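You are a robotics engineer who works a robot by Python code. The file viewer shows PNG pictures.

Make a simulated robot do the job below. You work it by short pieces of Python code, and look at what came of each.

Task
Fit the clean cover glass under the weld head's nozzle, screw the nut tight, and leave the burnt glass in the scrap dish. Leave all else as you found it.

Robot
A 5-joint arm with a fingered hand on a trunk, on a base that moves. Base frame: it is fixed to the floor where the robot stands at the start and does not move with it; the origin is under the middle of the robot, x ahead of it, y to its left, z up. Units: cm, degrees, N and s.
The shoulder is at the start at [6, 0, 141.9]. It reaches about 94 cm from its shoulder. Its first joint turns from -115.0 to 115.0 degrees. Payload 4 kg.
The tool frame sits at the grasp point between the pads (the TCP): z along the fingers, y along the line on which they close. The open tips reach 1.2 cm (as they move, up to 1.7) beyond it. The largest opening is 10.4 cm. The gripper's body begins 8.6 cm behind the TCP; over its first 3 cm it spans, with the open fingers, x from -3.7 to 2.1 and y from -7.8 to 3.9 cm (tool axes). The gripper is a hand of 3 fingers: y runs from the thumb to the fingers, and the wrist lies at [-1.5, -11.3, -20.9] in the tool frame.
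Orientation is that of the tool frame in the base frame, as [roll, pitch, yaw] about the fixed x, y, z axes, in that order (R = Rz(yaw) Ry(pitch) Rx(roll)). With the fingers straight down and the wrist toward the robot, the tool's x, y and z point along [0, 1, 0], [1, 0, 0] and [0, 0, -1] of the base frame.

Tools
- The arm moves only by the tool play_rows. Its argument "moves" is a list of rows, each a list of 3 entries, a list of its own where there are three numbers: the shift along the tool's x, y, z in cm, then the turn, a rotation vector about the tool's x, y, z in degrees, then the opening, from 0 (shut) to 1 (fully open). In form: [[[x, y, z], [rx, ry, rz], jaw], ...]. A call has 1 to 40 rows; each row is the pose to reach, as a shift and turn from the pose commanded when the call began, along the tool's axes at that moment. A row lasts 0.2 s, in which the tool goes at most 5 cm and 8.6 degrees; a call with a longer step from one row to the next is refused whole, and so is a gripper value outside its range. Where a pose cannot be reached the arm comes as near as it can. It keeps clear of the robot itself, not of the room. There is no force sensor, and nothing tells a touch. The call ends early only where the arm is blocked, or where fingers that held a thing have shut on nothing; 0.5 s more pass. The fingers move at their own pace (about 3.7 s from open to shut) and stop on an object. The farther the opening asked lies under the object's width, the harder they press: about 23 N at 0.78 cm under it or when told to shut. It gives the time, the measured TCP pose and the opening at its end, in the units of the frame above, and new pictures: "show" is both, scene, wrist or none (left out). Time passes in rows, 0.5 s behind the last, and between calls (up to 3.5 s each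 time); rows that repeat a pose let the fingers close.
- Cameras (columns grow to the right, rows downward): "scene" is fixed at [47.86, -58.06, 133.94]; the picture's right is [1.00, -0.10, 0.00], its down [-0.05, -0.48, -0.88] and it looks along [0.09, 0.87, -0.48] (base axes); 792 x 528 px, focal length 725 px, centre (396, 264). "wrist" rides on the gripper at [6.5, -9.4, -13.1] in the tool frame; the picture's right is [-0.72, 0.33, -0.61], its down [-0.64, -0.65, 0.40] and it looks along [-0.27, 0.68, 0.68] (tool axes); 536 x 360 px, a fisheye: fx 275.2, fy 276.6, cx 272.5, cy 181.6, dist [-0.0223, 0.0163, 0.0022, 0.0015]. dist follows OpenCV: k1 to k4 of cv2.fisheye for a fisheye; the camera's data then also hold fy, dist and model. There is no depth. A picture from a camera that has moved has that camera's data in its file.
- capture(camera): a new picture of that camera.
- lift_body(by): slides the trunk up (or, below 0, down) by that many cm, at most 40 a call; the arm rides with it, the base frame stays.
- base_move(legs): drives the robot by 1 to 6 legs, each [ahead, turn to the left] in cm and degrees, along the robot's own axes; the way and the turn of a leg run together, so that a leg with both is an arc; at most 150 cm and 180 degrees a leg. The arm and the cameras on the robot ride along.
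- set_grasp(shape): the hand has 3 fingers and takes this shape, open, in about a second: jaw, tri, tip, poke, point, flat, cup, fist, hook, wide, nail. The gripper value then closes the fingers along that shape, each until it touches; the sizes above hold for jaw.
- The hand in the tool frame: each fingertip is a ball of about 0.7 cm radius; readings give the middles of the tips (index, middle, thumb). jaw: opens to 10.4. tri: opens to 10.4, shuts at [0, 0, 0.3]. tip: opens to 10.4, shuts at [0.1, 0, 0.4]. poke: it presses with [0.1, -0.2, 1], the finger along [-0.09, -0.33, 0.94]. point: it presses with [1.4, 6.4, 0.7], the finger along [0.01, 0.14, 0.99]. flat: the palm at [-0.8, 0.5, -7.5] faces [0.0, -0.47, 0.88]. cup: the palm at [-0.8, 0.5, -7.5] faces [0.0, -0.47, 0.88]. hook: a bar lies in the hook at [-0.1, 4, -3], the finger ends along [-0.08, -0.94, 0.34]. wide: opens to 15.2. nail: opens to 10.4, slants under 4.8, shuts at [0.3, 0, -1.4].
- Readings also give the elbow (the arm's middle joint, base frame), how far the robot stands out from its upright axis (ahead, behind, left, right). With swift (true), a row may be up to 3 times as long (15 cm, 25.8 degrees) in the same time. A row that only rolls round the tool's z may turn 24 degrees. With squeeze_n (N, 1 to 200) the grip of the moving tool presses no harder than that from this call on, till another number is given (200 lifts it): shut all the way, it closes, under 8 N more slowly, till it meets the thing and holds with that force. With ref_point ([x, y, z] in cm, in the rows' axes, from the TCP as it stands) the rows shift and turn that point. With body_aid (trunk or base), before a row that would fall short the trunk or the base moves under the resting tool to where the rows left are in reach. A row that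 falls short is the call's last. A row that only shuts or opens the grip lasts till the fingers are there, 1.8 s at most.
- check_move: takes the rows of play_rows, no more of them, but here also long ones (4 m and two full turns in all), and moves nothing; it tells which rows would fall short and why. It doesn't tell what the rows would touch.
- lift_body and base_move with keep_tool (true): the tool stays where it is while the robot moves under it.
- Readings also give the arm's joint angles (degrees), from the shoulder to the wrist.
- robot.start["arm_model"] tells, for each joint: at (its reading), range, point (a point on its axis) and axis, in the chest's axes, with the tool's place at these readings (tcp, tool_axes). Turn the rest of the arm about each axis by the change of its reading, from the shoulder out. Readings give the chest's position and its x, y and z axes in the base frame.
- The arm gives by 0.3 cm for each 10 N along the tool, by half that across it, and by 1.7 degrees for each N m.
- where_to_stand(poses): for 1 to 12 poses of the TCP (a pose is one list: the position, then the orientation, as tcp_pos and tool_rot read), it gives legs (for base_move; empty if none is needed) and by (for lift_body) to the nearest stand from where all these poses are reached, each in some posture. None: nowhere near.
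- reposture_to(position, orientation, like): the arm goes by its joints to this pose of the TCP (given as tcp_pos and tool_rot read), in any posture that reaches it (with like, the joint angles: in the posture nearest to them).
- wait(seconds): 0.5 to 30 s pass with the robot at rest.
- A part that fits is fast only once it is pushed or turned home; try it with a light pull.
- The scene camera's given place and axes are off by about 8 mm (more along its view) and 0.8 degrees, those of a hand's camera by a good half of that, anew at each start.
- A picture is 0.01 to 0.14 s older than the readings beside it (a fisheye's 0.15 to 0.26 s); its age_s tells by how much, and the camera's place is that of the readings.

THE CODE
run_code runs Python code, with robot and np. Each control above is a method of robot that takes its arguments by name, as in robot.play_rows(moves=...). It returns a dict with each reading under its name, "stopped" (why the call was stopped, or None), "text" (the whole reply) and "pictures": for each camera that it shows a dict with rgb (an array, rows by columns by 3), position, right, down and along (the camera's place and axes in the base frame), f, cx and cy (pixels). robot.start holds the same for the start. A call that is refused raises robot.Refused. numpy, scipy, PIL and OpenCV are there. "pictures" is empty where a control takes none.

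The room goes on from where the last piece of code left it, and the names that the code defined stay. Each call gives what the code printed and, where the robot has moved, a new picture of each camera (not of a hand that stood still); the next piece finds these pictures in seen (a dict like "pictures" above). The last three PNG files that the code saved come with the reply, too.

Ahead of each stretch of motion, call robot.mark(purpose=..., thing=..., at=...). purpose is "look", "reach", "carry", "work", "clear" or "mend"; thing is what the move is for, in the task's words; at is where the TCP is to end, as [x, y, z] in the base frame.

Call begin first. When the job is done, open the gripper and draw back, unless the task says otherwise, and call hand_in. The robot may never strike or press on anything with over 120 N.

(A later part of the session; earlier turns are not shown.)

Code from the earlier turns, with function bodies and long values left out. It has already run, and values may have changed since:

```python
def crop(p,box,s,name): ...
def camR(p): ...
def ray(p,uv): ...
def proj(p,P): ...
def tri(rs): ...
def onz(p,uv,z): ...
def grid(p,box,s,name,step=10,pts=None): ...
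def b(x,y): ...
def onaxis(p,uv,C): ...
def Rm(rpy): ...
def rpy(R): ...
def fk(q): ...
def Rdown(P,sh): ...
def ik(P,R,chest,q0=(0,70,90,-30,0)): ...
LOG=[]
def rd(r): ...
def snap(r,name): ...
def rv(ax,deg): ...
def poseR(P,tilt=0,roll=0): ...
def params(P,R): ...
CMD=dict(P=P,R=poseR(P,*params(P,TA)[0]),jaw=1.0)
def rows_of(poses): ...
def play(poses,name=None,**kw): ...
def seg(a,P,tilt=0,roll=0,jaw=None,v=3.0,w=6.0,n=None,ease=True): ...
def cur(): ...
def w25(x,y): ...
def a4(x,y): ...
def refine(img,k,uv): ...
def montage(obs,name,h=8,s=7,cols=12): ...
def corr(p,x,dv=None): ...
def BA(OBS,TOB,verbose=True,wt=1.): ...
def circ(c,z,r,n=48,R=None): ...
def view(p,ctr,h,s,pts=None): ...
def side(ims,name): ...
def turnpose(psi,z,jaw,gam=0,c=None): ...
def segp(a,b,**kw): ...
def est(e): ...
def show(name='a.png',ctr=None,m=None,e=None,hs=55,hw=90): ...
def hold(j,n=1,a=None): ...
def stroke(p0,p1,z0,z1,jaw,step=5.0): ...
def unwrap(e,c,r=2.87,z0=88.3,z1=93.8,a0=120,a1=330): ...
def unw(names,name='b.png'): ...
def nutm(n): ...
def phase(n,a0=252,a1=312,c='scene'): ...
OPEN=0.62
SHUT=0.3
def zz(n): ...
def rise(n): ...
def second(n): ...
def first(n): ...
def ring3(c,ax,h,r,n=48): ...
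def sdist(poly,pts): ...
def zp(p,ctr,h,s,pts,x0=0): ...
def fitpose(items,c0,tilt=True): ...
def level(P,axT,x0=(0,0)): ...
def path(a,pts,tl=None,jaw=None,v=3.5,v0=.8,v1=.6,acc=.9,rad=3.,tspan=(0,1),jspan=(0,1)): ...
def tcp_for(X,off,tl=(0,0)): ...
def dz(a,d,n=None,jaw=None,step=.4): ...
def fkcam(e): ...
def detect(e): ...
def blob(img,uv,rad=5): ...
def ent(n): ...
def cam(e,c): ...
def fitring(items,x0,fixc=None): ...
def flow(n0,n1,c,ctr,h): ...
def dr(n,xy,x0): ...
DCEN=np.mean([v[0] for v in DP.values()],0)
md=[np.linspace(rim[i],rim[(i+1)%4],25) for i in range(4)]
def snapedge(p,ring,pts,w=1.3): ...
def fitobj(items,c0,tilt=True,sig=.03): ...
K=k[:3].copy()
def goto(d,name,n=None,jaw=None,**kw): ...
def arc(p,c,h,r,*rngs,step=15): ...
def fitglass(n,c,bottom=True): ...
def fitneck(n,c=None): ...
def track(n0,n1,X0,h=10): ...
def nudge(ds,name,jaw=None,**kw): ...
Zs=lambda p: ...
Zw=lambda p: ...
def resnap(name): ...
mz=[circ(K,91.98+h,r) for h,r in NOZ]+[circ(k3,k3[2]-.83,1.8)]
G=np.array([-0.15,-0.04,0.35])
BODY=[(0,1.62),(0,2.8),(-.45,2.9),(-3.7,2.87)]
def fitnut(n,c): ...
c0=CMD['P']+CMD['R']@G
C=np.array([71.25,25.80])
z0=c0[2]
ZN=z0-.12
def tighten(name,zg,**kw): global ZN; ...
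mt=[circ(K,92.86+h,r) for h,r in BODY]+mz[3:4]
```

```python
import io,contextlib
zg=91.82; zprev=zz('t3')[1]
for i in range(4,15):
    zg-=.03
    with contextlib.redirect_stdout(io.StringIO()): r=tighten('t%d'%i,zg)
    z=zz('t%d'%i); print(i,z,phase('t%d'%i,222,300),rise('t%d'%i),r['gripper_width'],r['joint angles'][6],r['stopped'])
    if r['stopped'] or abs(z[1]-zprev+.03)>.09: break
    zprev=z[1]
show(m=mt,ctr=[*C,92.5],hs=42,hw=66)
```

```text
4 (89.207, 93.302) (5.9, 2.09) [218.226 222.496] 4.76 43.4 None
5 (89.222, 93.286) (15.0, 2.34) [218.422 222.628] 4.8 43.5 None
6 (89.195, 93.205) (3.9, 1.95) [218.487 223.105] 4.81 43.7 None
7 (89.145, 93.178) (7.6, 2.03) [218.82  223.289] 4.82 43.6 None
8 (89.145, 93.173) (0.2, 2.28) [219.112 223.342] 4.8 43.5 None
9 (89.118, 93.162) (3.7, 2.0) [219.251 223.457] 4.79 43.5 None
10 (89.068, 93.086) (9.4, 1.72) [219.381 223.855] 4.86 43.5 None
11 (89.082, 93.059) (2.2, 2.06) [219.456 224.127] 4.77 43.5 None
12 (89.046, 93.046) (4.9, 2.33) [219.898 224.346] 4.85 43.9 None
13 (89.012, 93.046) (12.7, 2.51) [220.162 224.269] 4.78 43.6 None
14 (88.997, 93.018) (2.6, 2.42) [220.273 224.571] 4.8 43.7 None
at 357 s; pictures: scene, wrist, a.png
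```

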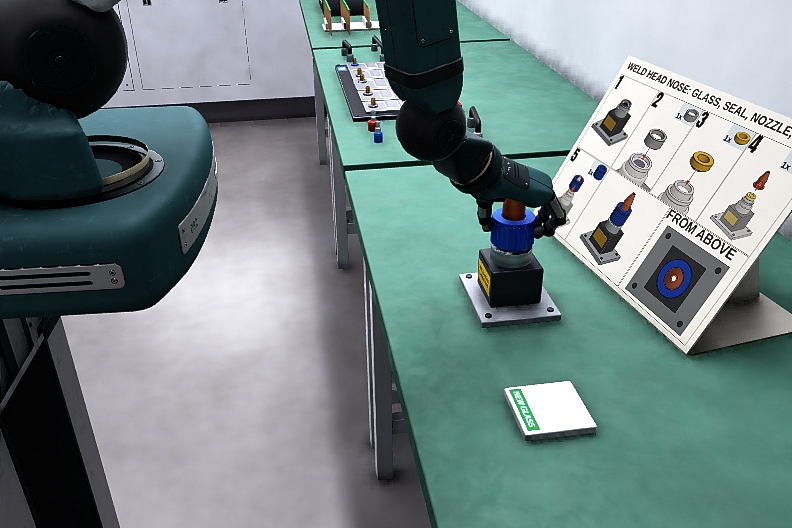

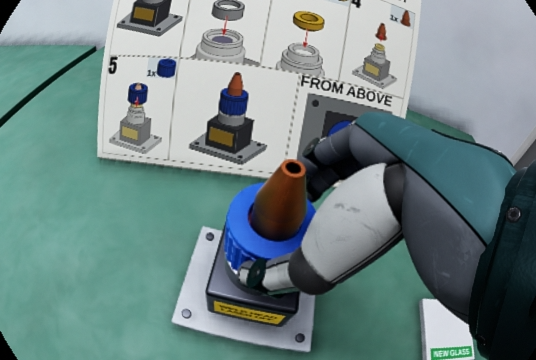

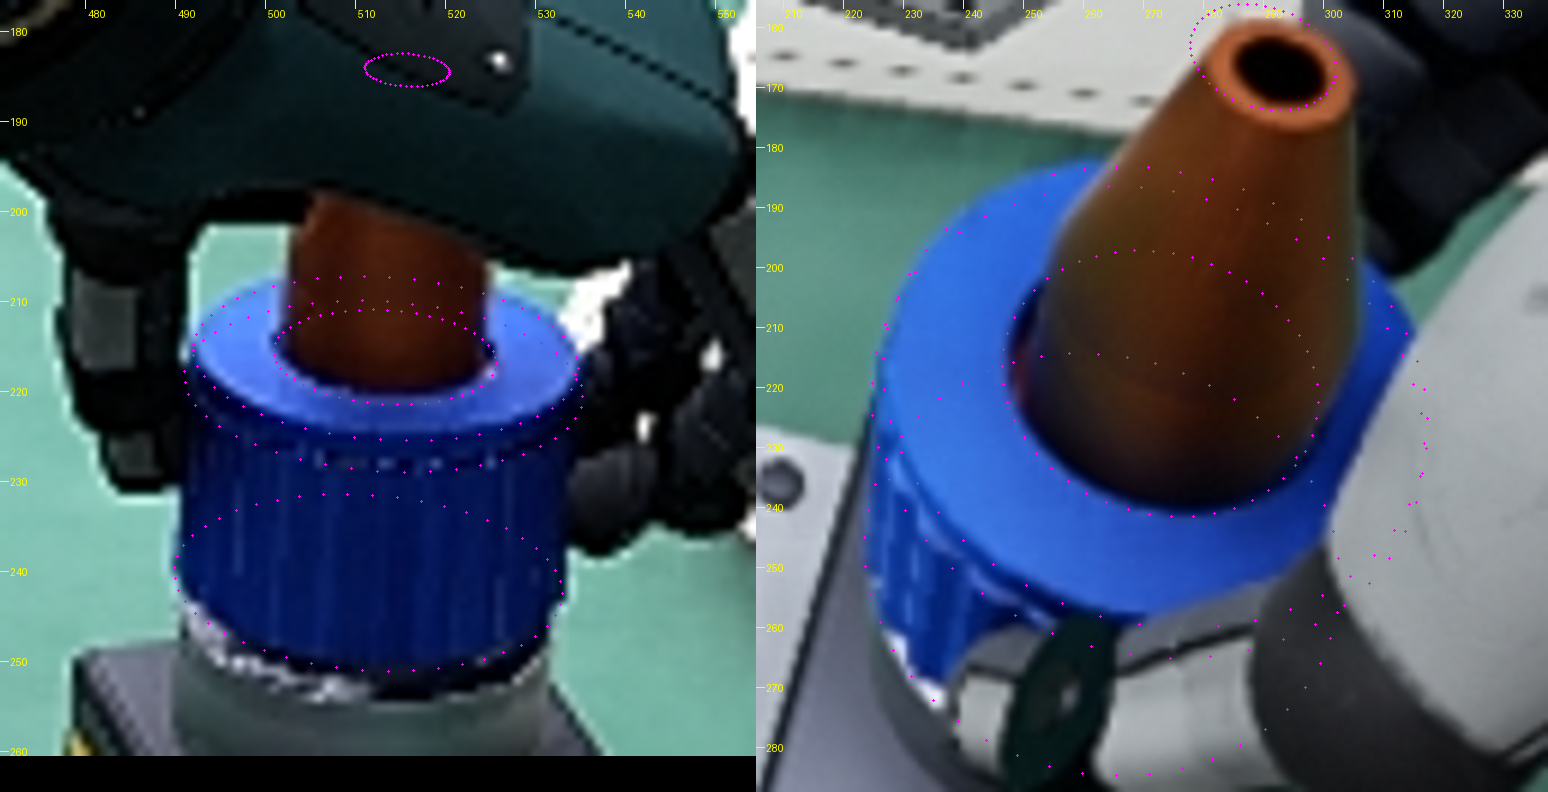

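```python
tighten('t15',91.47)
r=play(hold(OPEN,1)+stroke(-36,36,ZN,91.45,OPEN,step=4.8)+hold(SHUT,2,turnpose(36,91.45,0))+stroke(36,-14,91.45,91.39,SHUT,step=4.8),'t16a',squeeze_n=200)
print(zz('t16a'),phase('t16a',222,300))
r=play(stroke(-14,-36,91.39,91.37,SHUT,step=3.7),'t16b'); ZN=91.37
print(zz('t16b'),phase('t16b',222,300),rise('t16b'))
show(m=mt,ctr=[*C,92.5],hs=42,hw=66); unw(['grip1','t15','t16a','t16b'])
```

```text
t15 t 365.8 tcp [71.33, 25.67, 91.62] dP [ 0.046 -0.08  -0.128] dR [-0.247  0.032  0.014] w 4.74 tips [[0.6, 3.05, 0.42], [-1.13, 3.07, 0.35], [0.03, -3.4, 0.29]] q [-26.1, 44.4, 0.0, 126.6, 0.0, -37.0, 43.6] chest [20.61, 0.25, 121.84] stop None
    (88.963, 92.968) (5.6, 1.93) [220.423 224.881]
t16a t 373.7 tcp [71.24, 25.98, 91.78] dP [-0.027  0.085  0.019] dR [-0.251  0.036  0.131] w 4.49 tips [[0.63, 2.99, 0.36], [-1.23, 2.95, 0.31], [-0.06, -3.35, 0.26]] q [-27.5, 41.6, 0.0, 120.9, 0.0, -20.5, 15.9] chest [20.51, 0.08, 121.97] stop None
(88.99, 92.794) (5.0, 2.62)
t16b t 375.4 tcp [71.23, 25.97, 91.82] dP [-0.054  0.22   0.072] dR [-0.269 -0.141  0.214] w 4.4 tips [[0.67, 3.07, 0.42], [-1.05, 3.08, 0.38], [-0.3, -3.24, 0.27]] q [-26.3, 44.3, 0.0, 126.6, 0.0, -37.1, 43.4] chest [20.56, 0.03, 121.97] stop None
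(88.982, 92.927) (3.5, 2.38) [220.641 225.25 ]
at 375 s; pictures: scene, wrist, a.png, b.png
```

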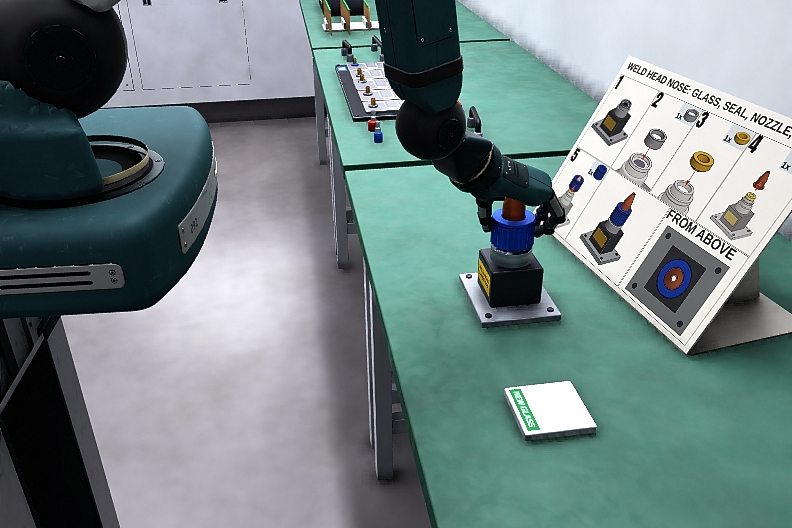

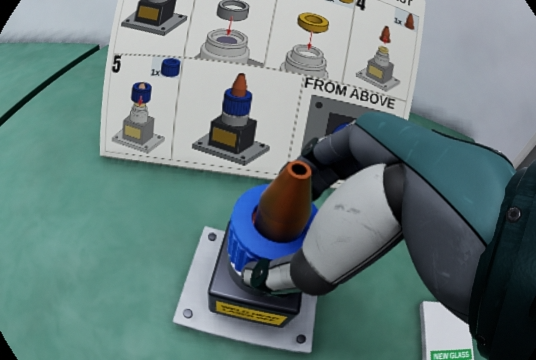

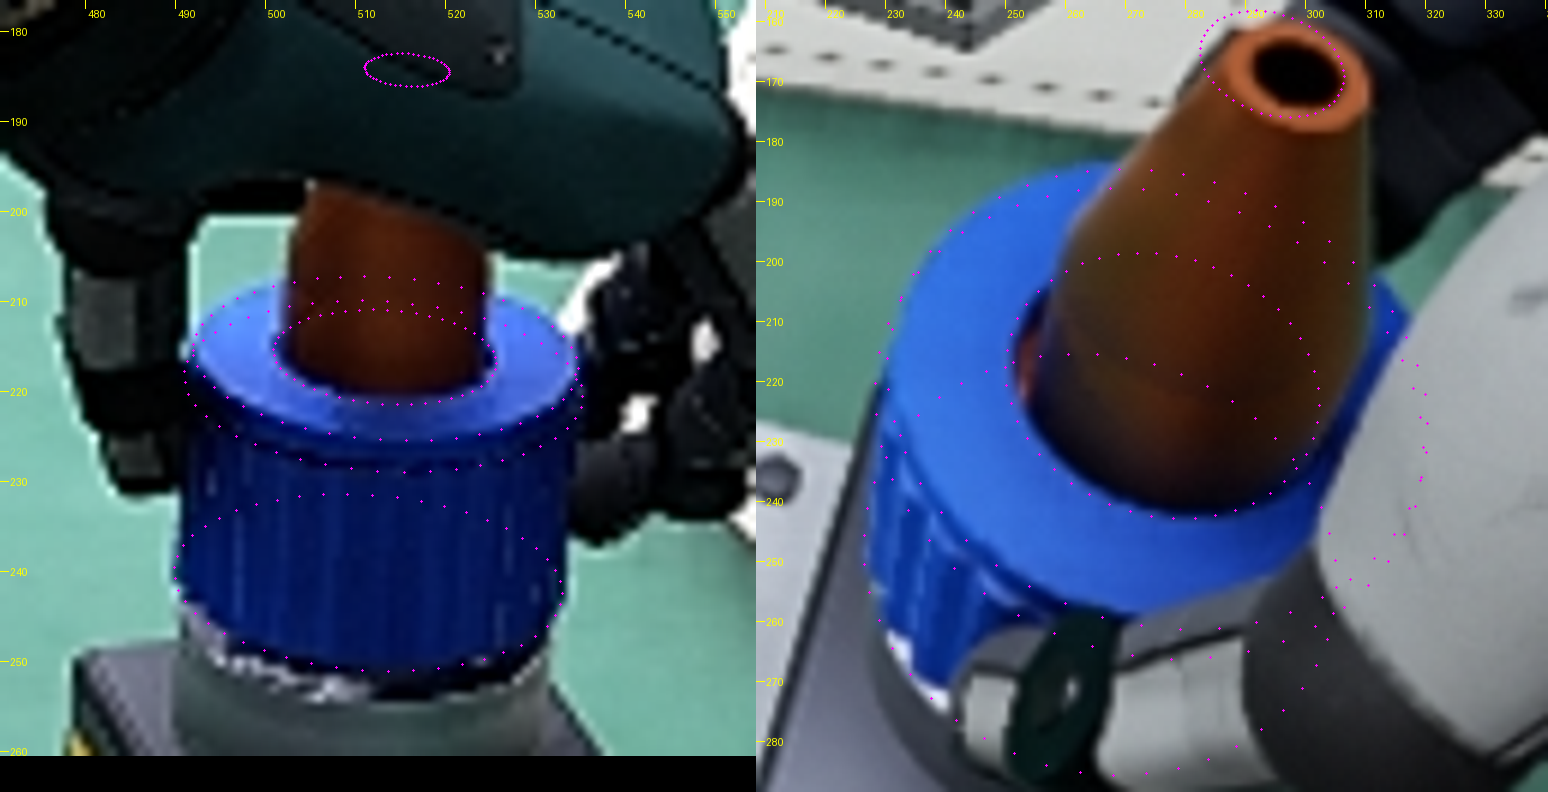

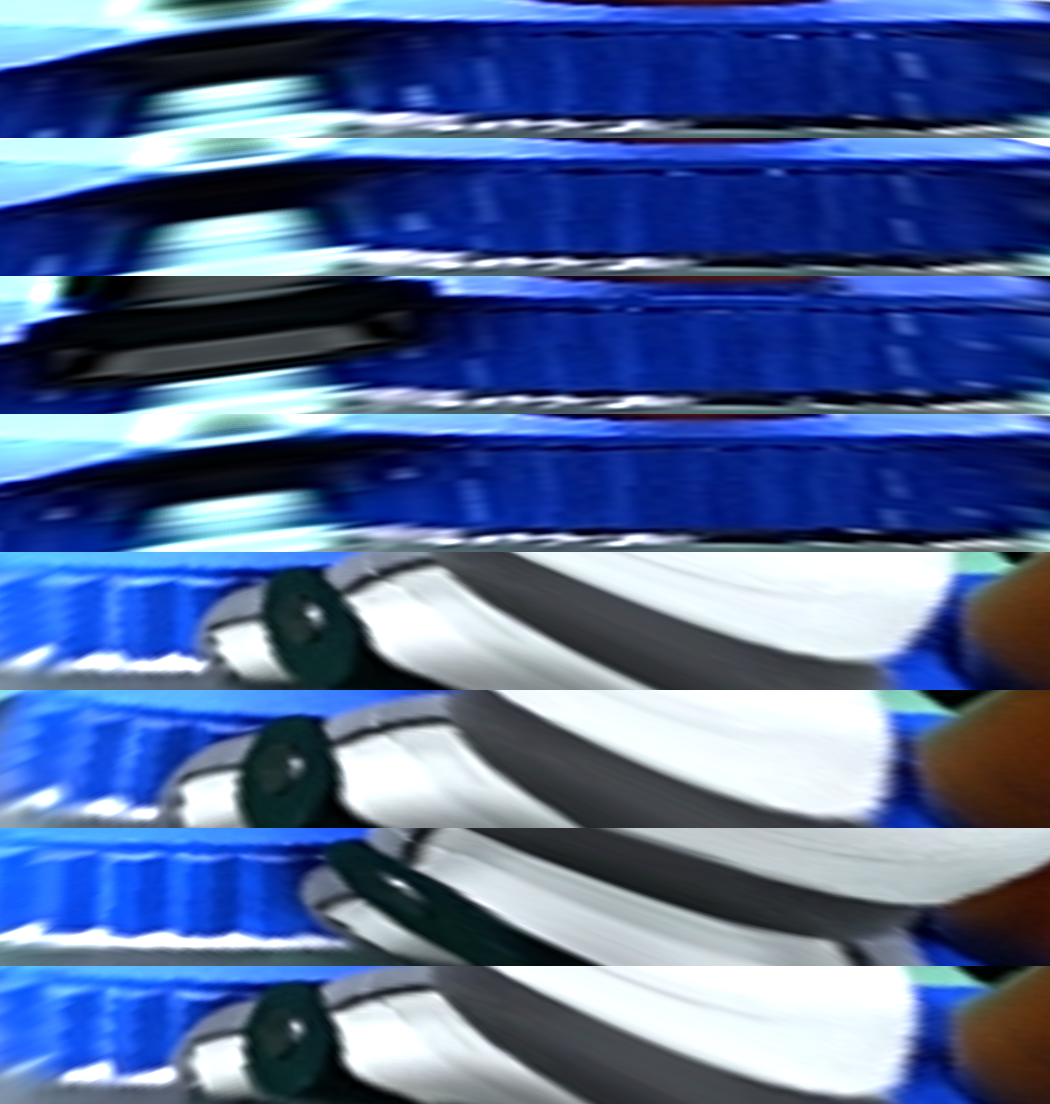

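```python
robot.mark(purpose='work',thing='nut',at=[float(v) for v in turnpose(0,91.38,0)[0]])
r=play(hold(OPEN,1)+stroke(-36,22,ZN,91.4,OPEN,step=4.9)+hold(0.1,2,turnpose(22,91.4,0))+stroke(22,10,91.4,91.39,0.1,step=3),'t17a')
print(zz('t17a'),phase('t16b',250,310),phase('t17a',250,310),phase('t17a',135,185,'wrist'))
r=play(stroke(10,0,91.39,91.38,0.1,step=3),'t17b')
print(zz('t17b'),phase('t17b',250,310),phase('t17b',135,185,'wrist'))
show(m=mt,ctr=[*C,92.5],hs=42,hw=66); unw(['t16a','t16b','t17a','t17b'])
```

```text
t17a t 381.9 tcp [71.13, 26.17, 91.69] dP [-0.032  0.196 -0.029] dR [-0.267 -0.216  0.714] w 4.36 tips [[0.67, 2.96, 0.35], [-1.05, 3.08, 0.38], [-0.3, -3.24, 0.27]] q [-29.7, 41.4, 0.0, 119.7, 0.0, -18.8, -12.0] chest [20.54, 0.06, 121.97] stop None
(88.981, 92.855) (2.1, 2.06) (11.9, 1.65) (13.7, 6.42)
t17b t 383.1 tcp [71.12, 26.21, 91.69] dP [-0.093  0.259 -0.04 ] dR [-0.49  -0.158  1.013] w 4.35 tips [[0.6, 2.87, 0.38], [-1.09, 3.06, 0.32], [-0.63, -3.32, 0.24]] q [-29.0, 41.4, 0.0, 119.5, 0.0, -17.9, -0.8] chest [20.55, -0.03, 122.0] stop None
(88.975, 92.756) (12.1, 2.05) (13.9, 6.67)
at 383 s; pictures: scene, wrist, a.png, b.png
```

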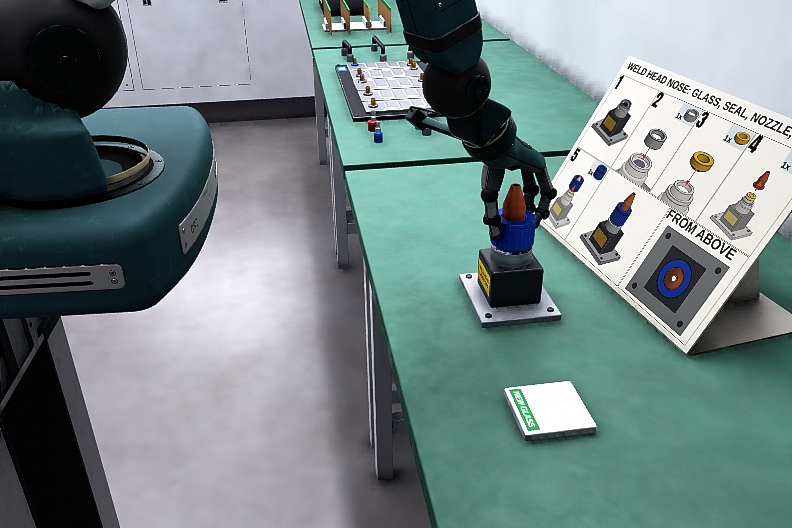

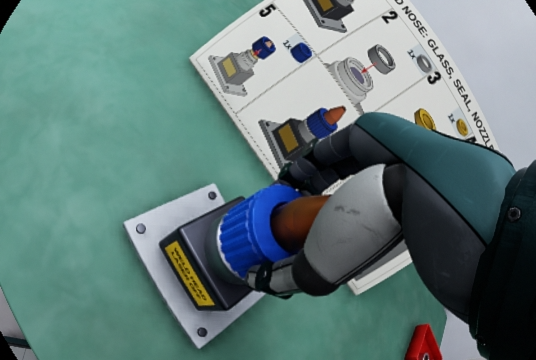

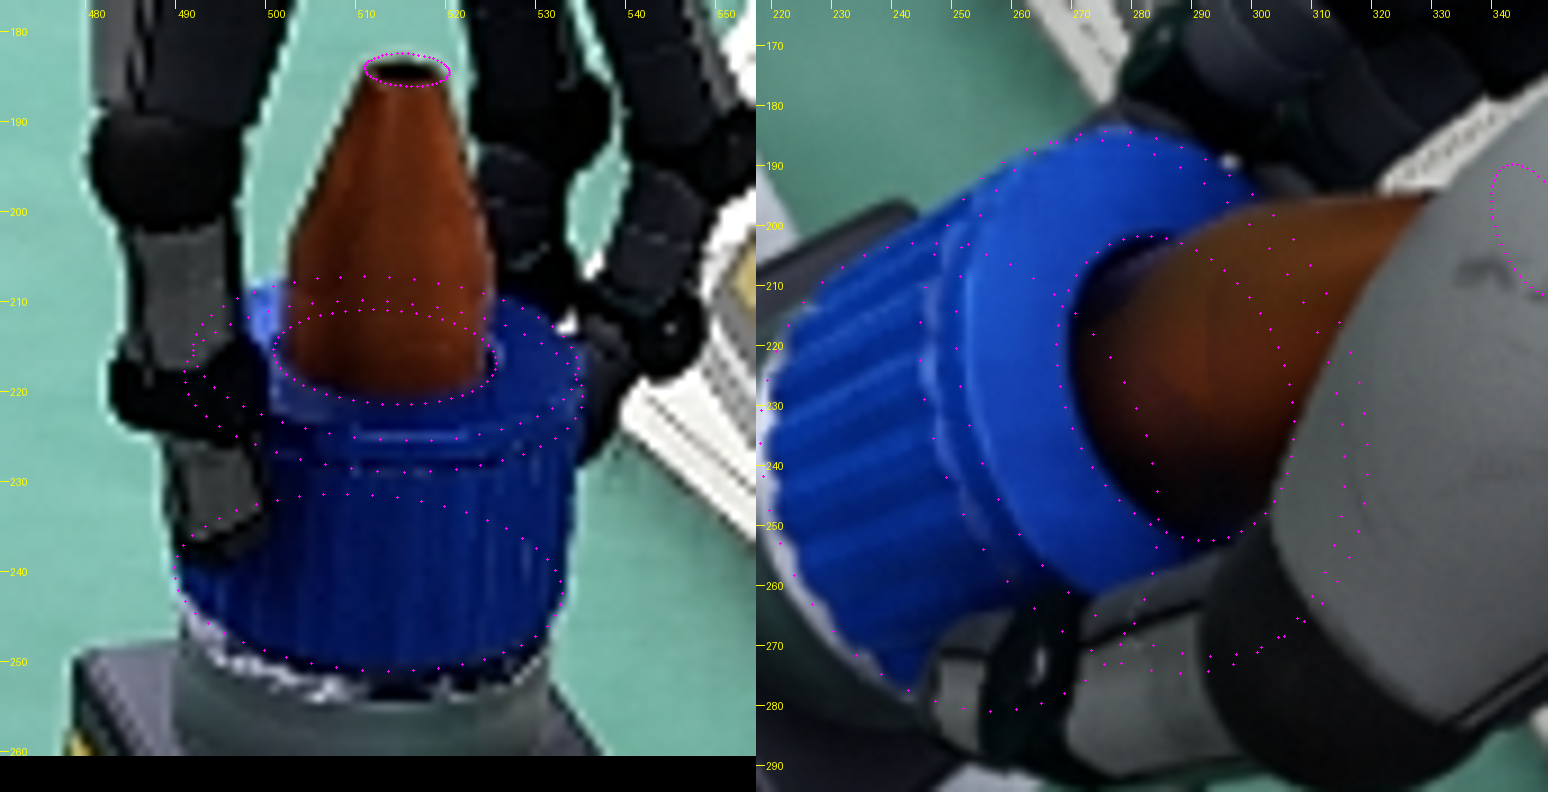

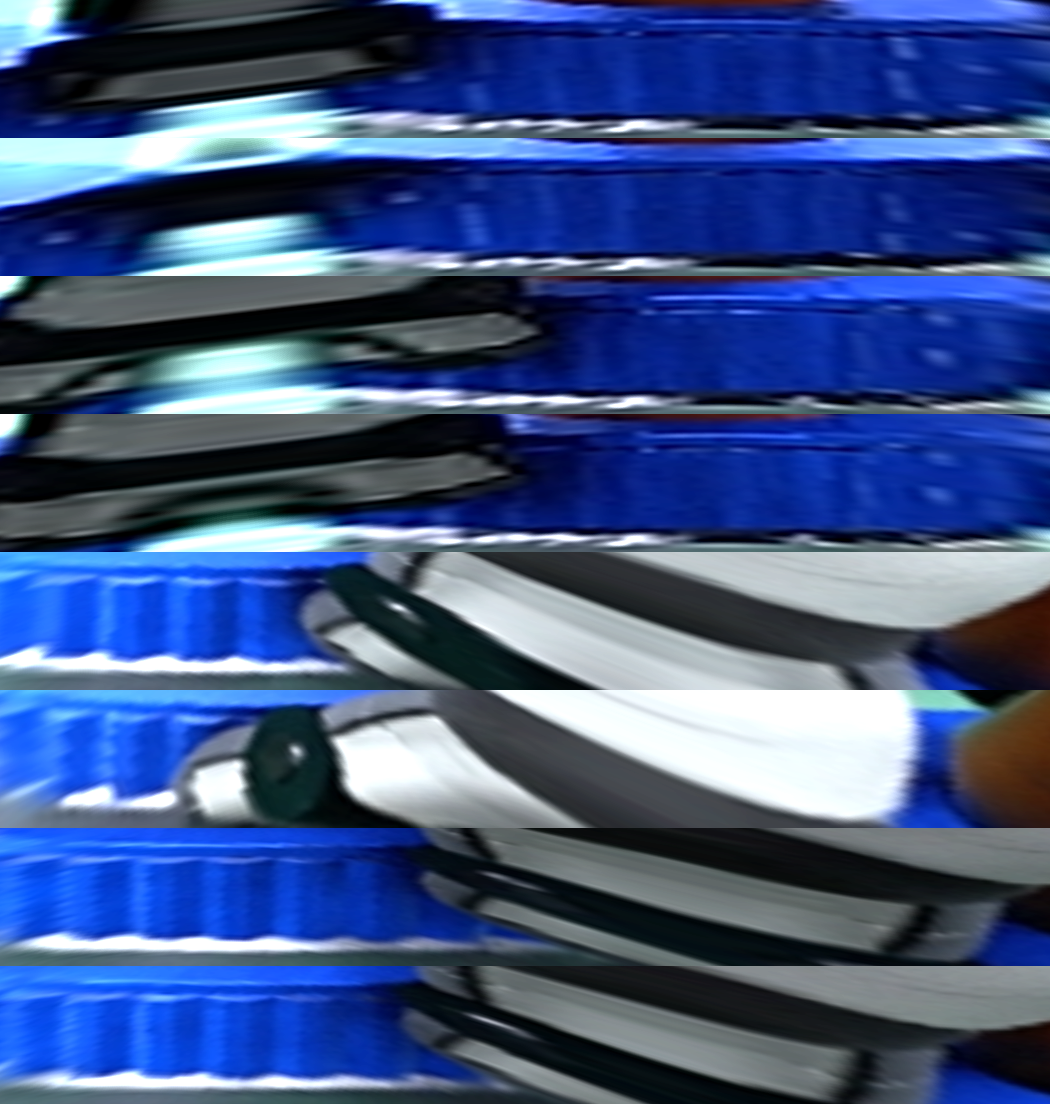

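```python
robot.mark(purpose='clear',thing='nut',at=[64,17,107])
ps=hold(.7,1); ps+=path(ps[-1],[CMD['P']+[0,0,13],[64,17,107]],rad=[4],jaw=1.0,v0=.7,v1=.8,tl=(3,0),tspan=(.5,1))
r=play(ps,'end')
side([view(cam('end','scene'),[*C,90],64,6),view(cam('start','scene'),[*C,90],64,6)],'a.png')
side([view(cam('end','wrist'),DCEN,40,9,md),view(cam('end','wrist'),[*C,90],60,6)],'b.png')
```

```text
end t 387.1 tcp [64.07, 17.12, 107.07] dP [0.07 0.12 0.07] dR [-0.131  0.054  0.05 ] w 10.06 tips [[0.58, 5.85, 0.28], [-1.17, 5.92, 0.47], [-0.01, -5.95, 0.18]] q [-22.5, 5.3, 0.0, 142.7, 0.0, -7.9, 0.0] chest [20.51, 0.0, 122.0] stop None
at 387 s; pictures: scene, wrist, a.png, b.png
```

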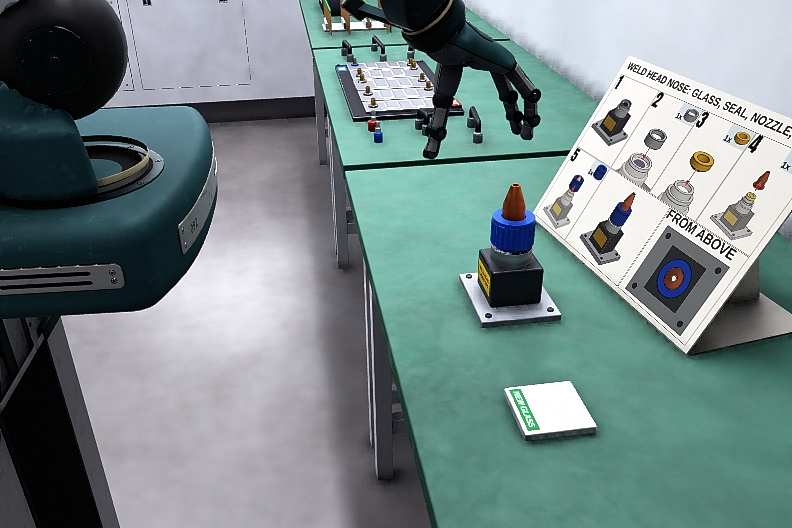

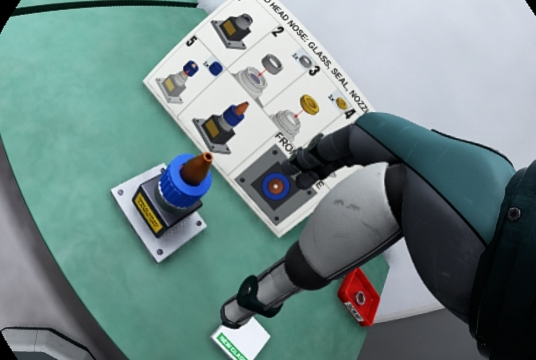

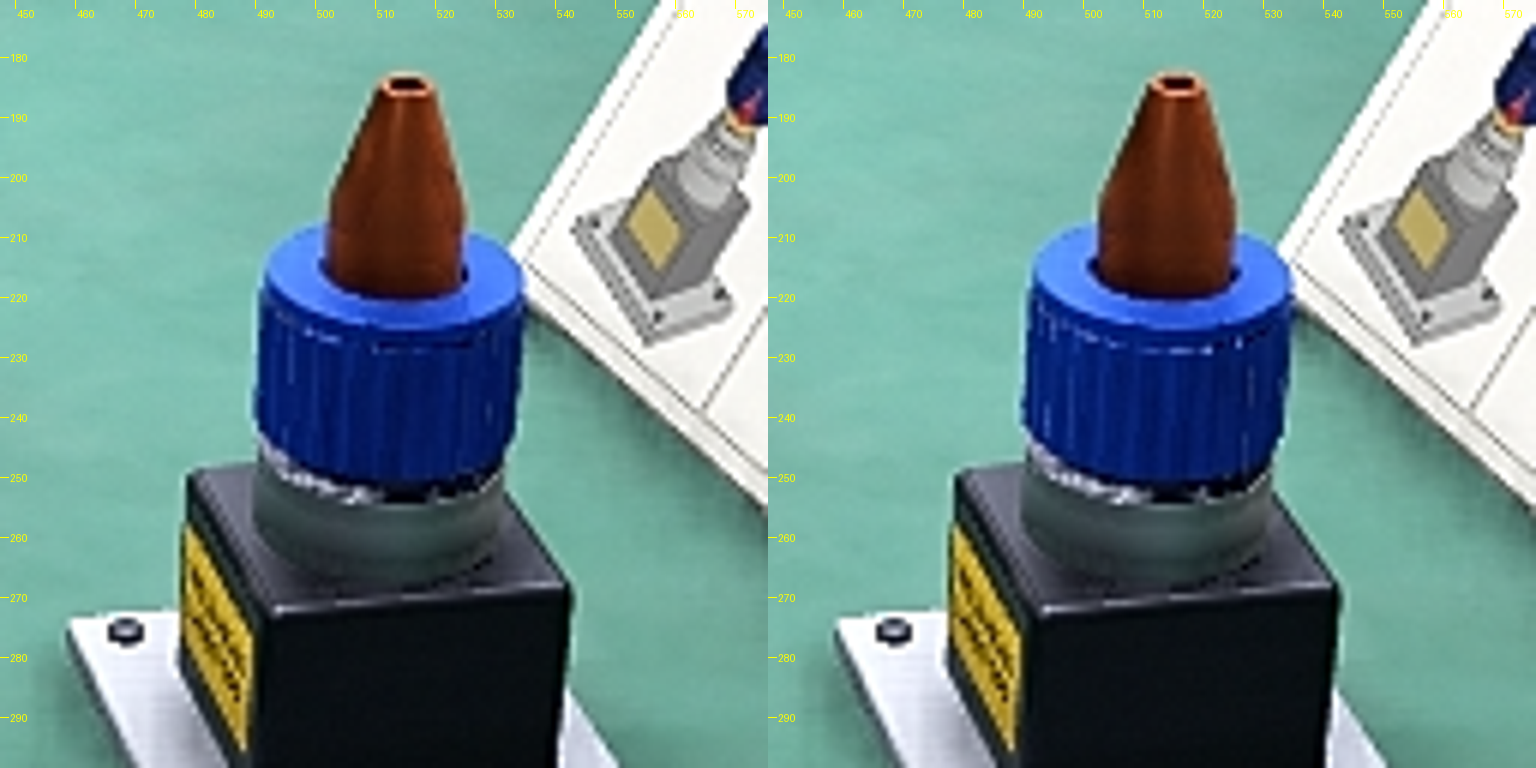

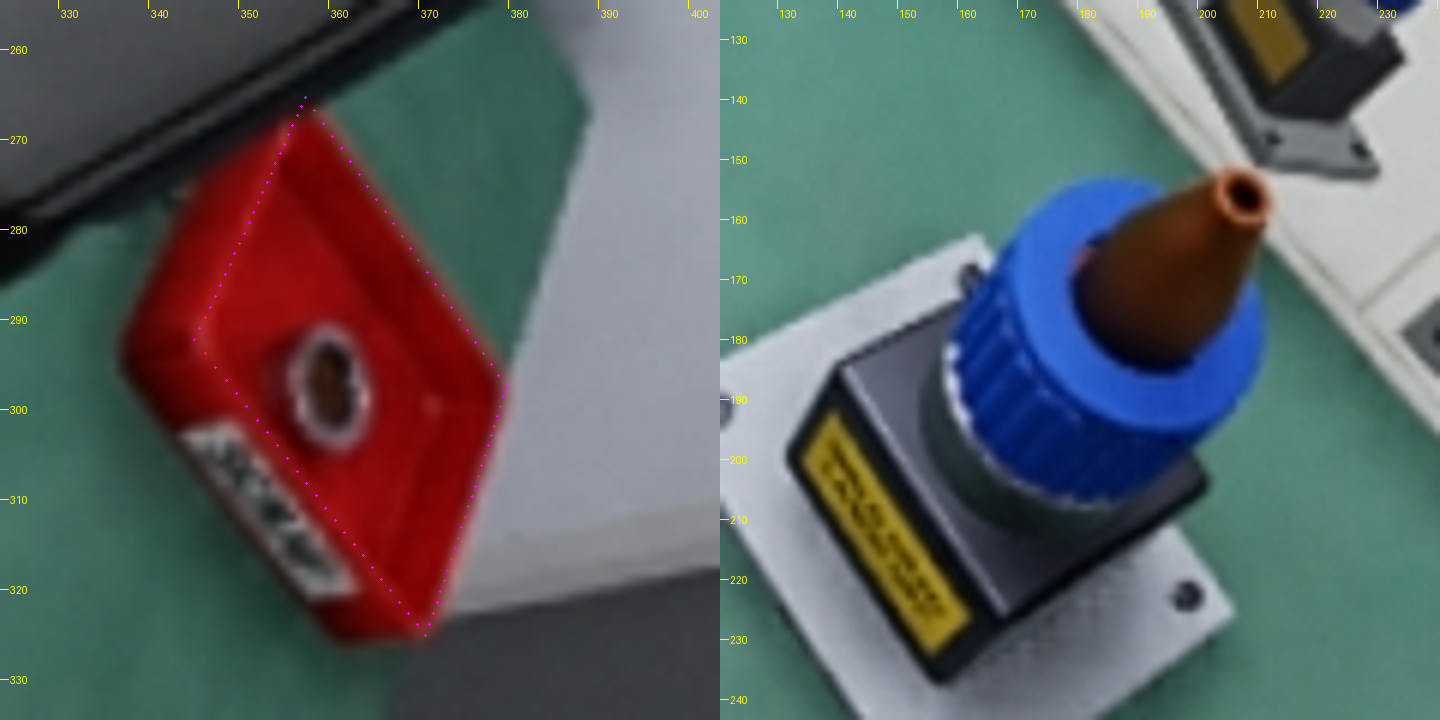

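Request:
hand_in()

```text
Handed in.
```

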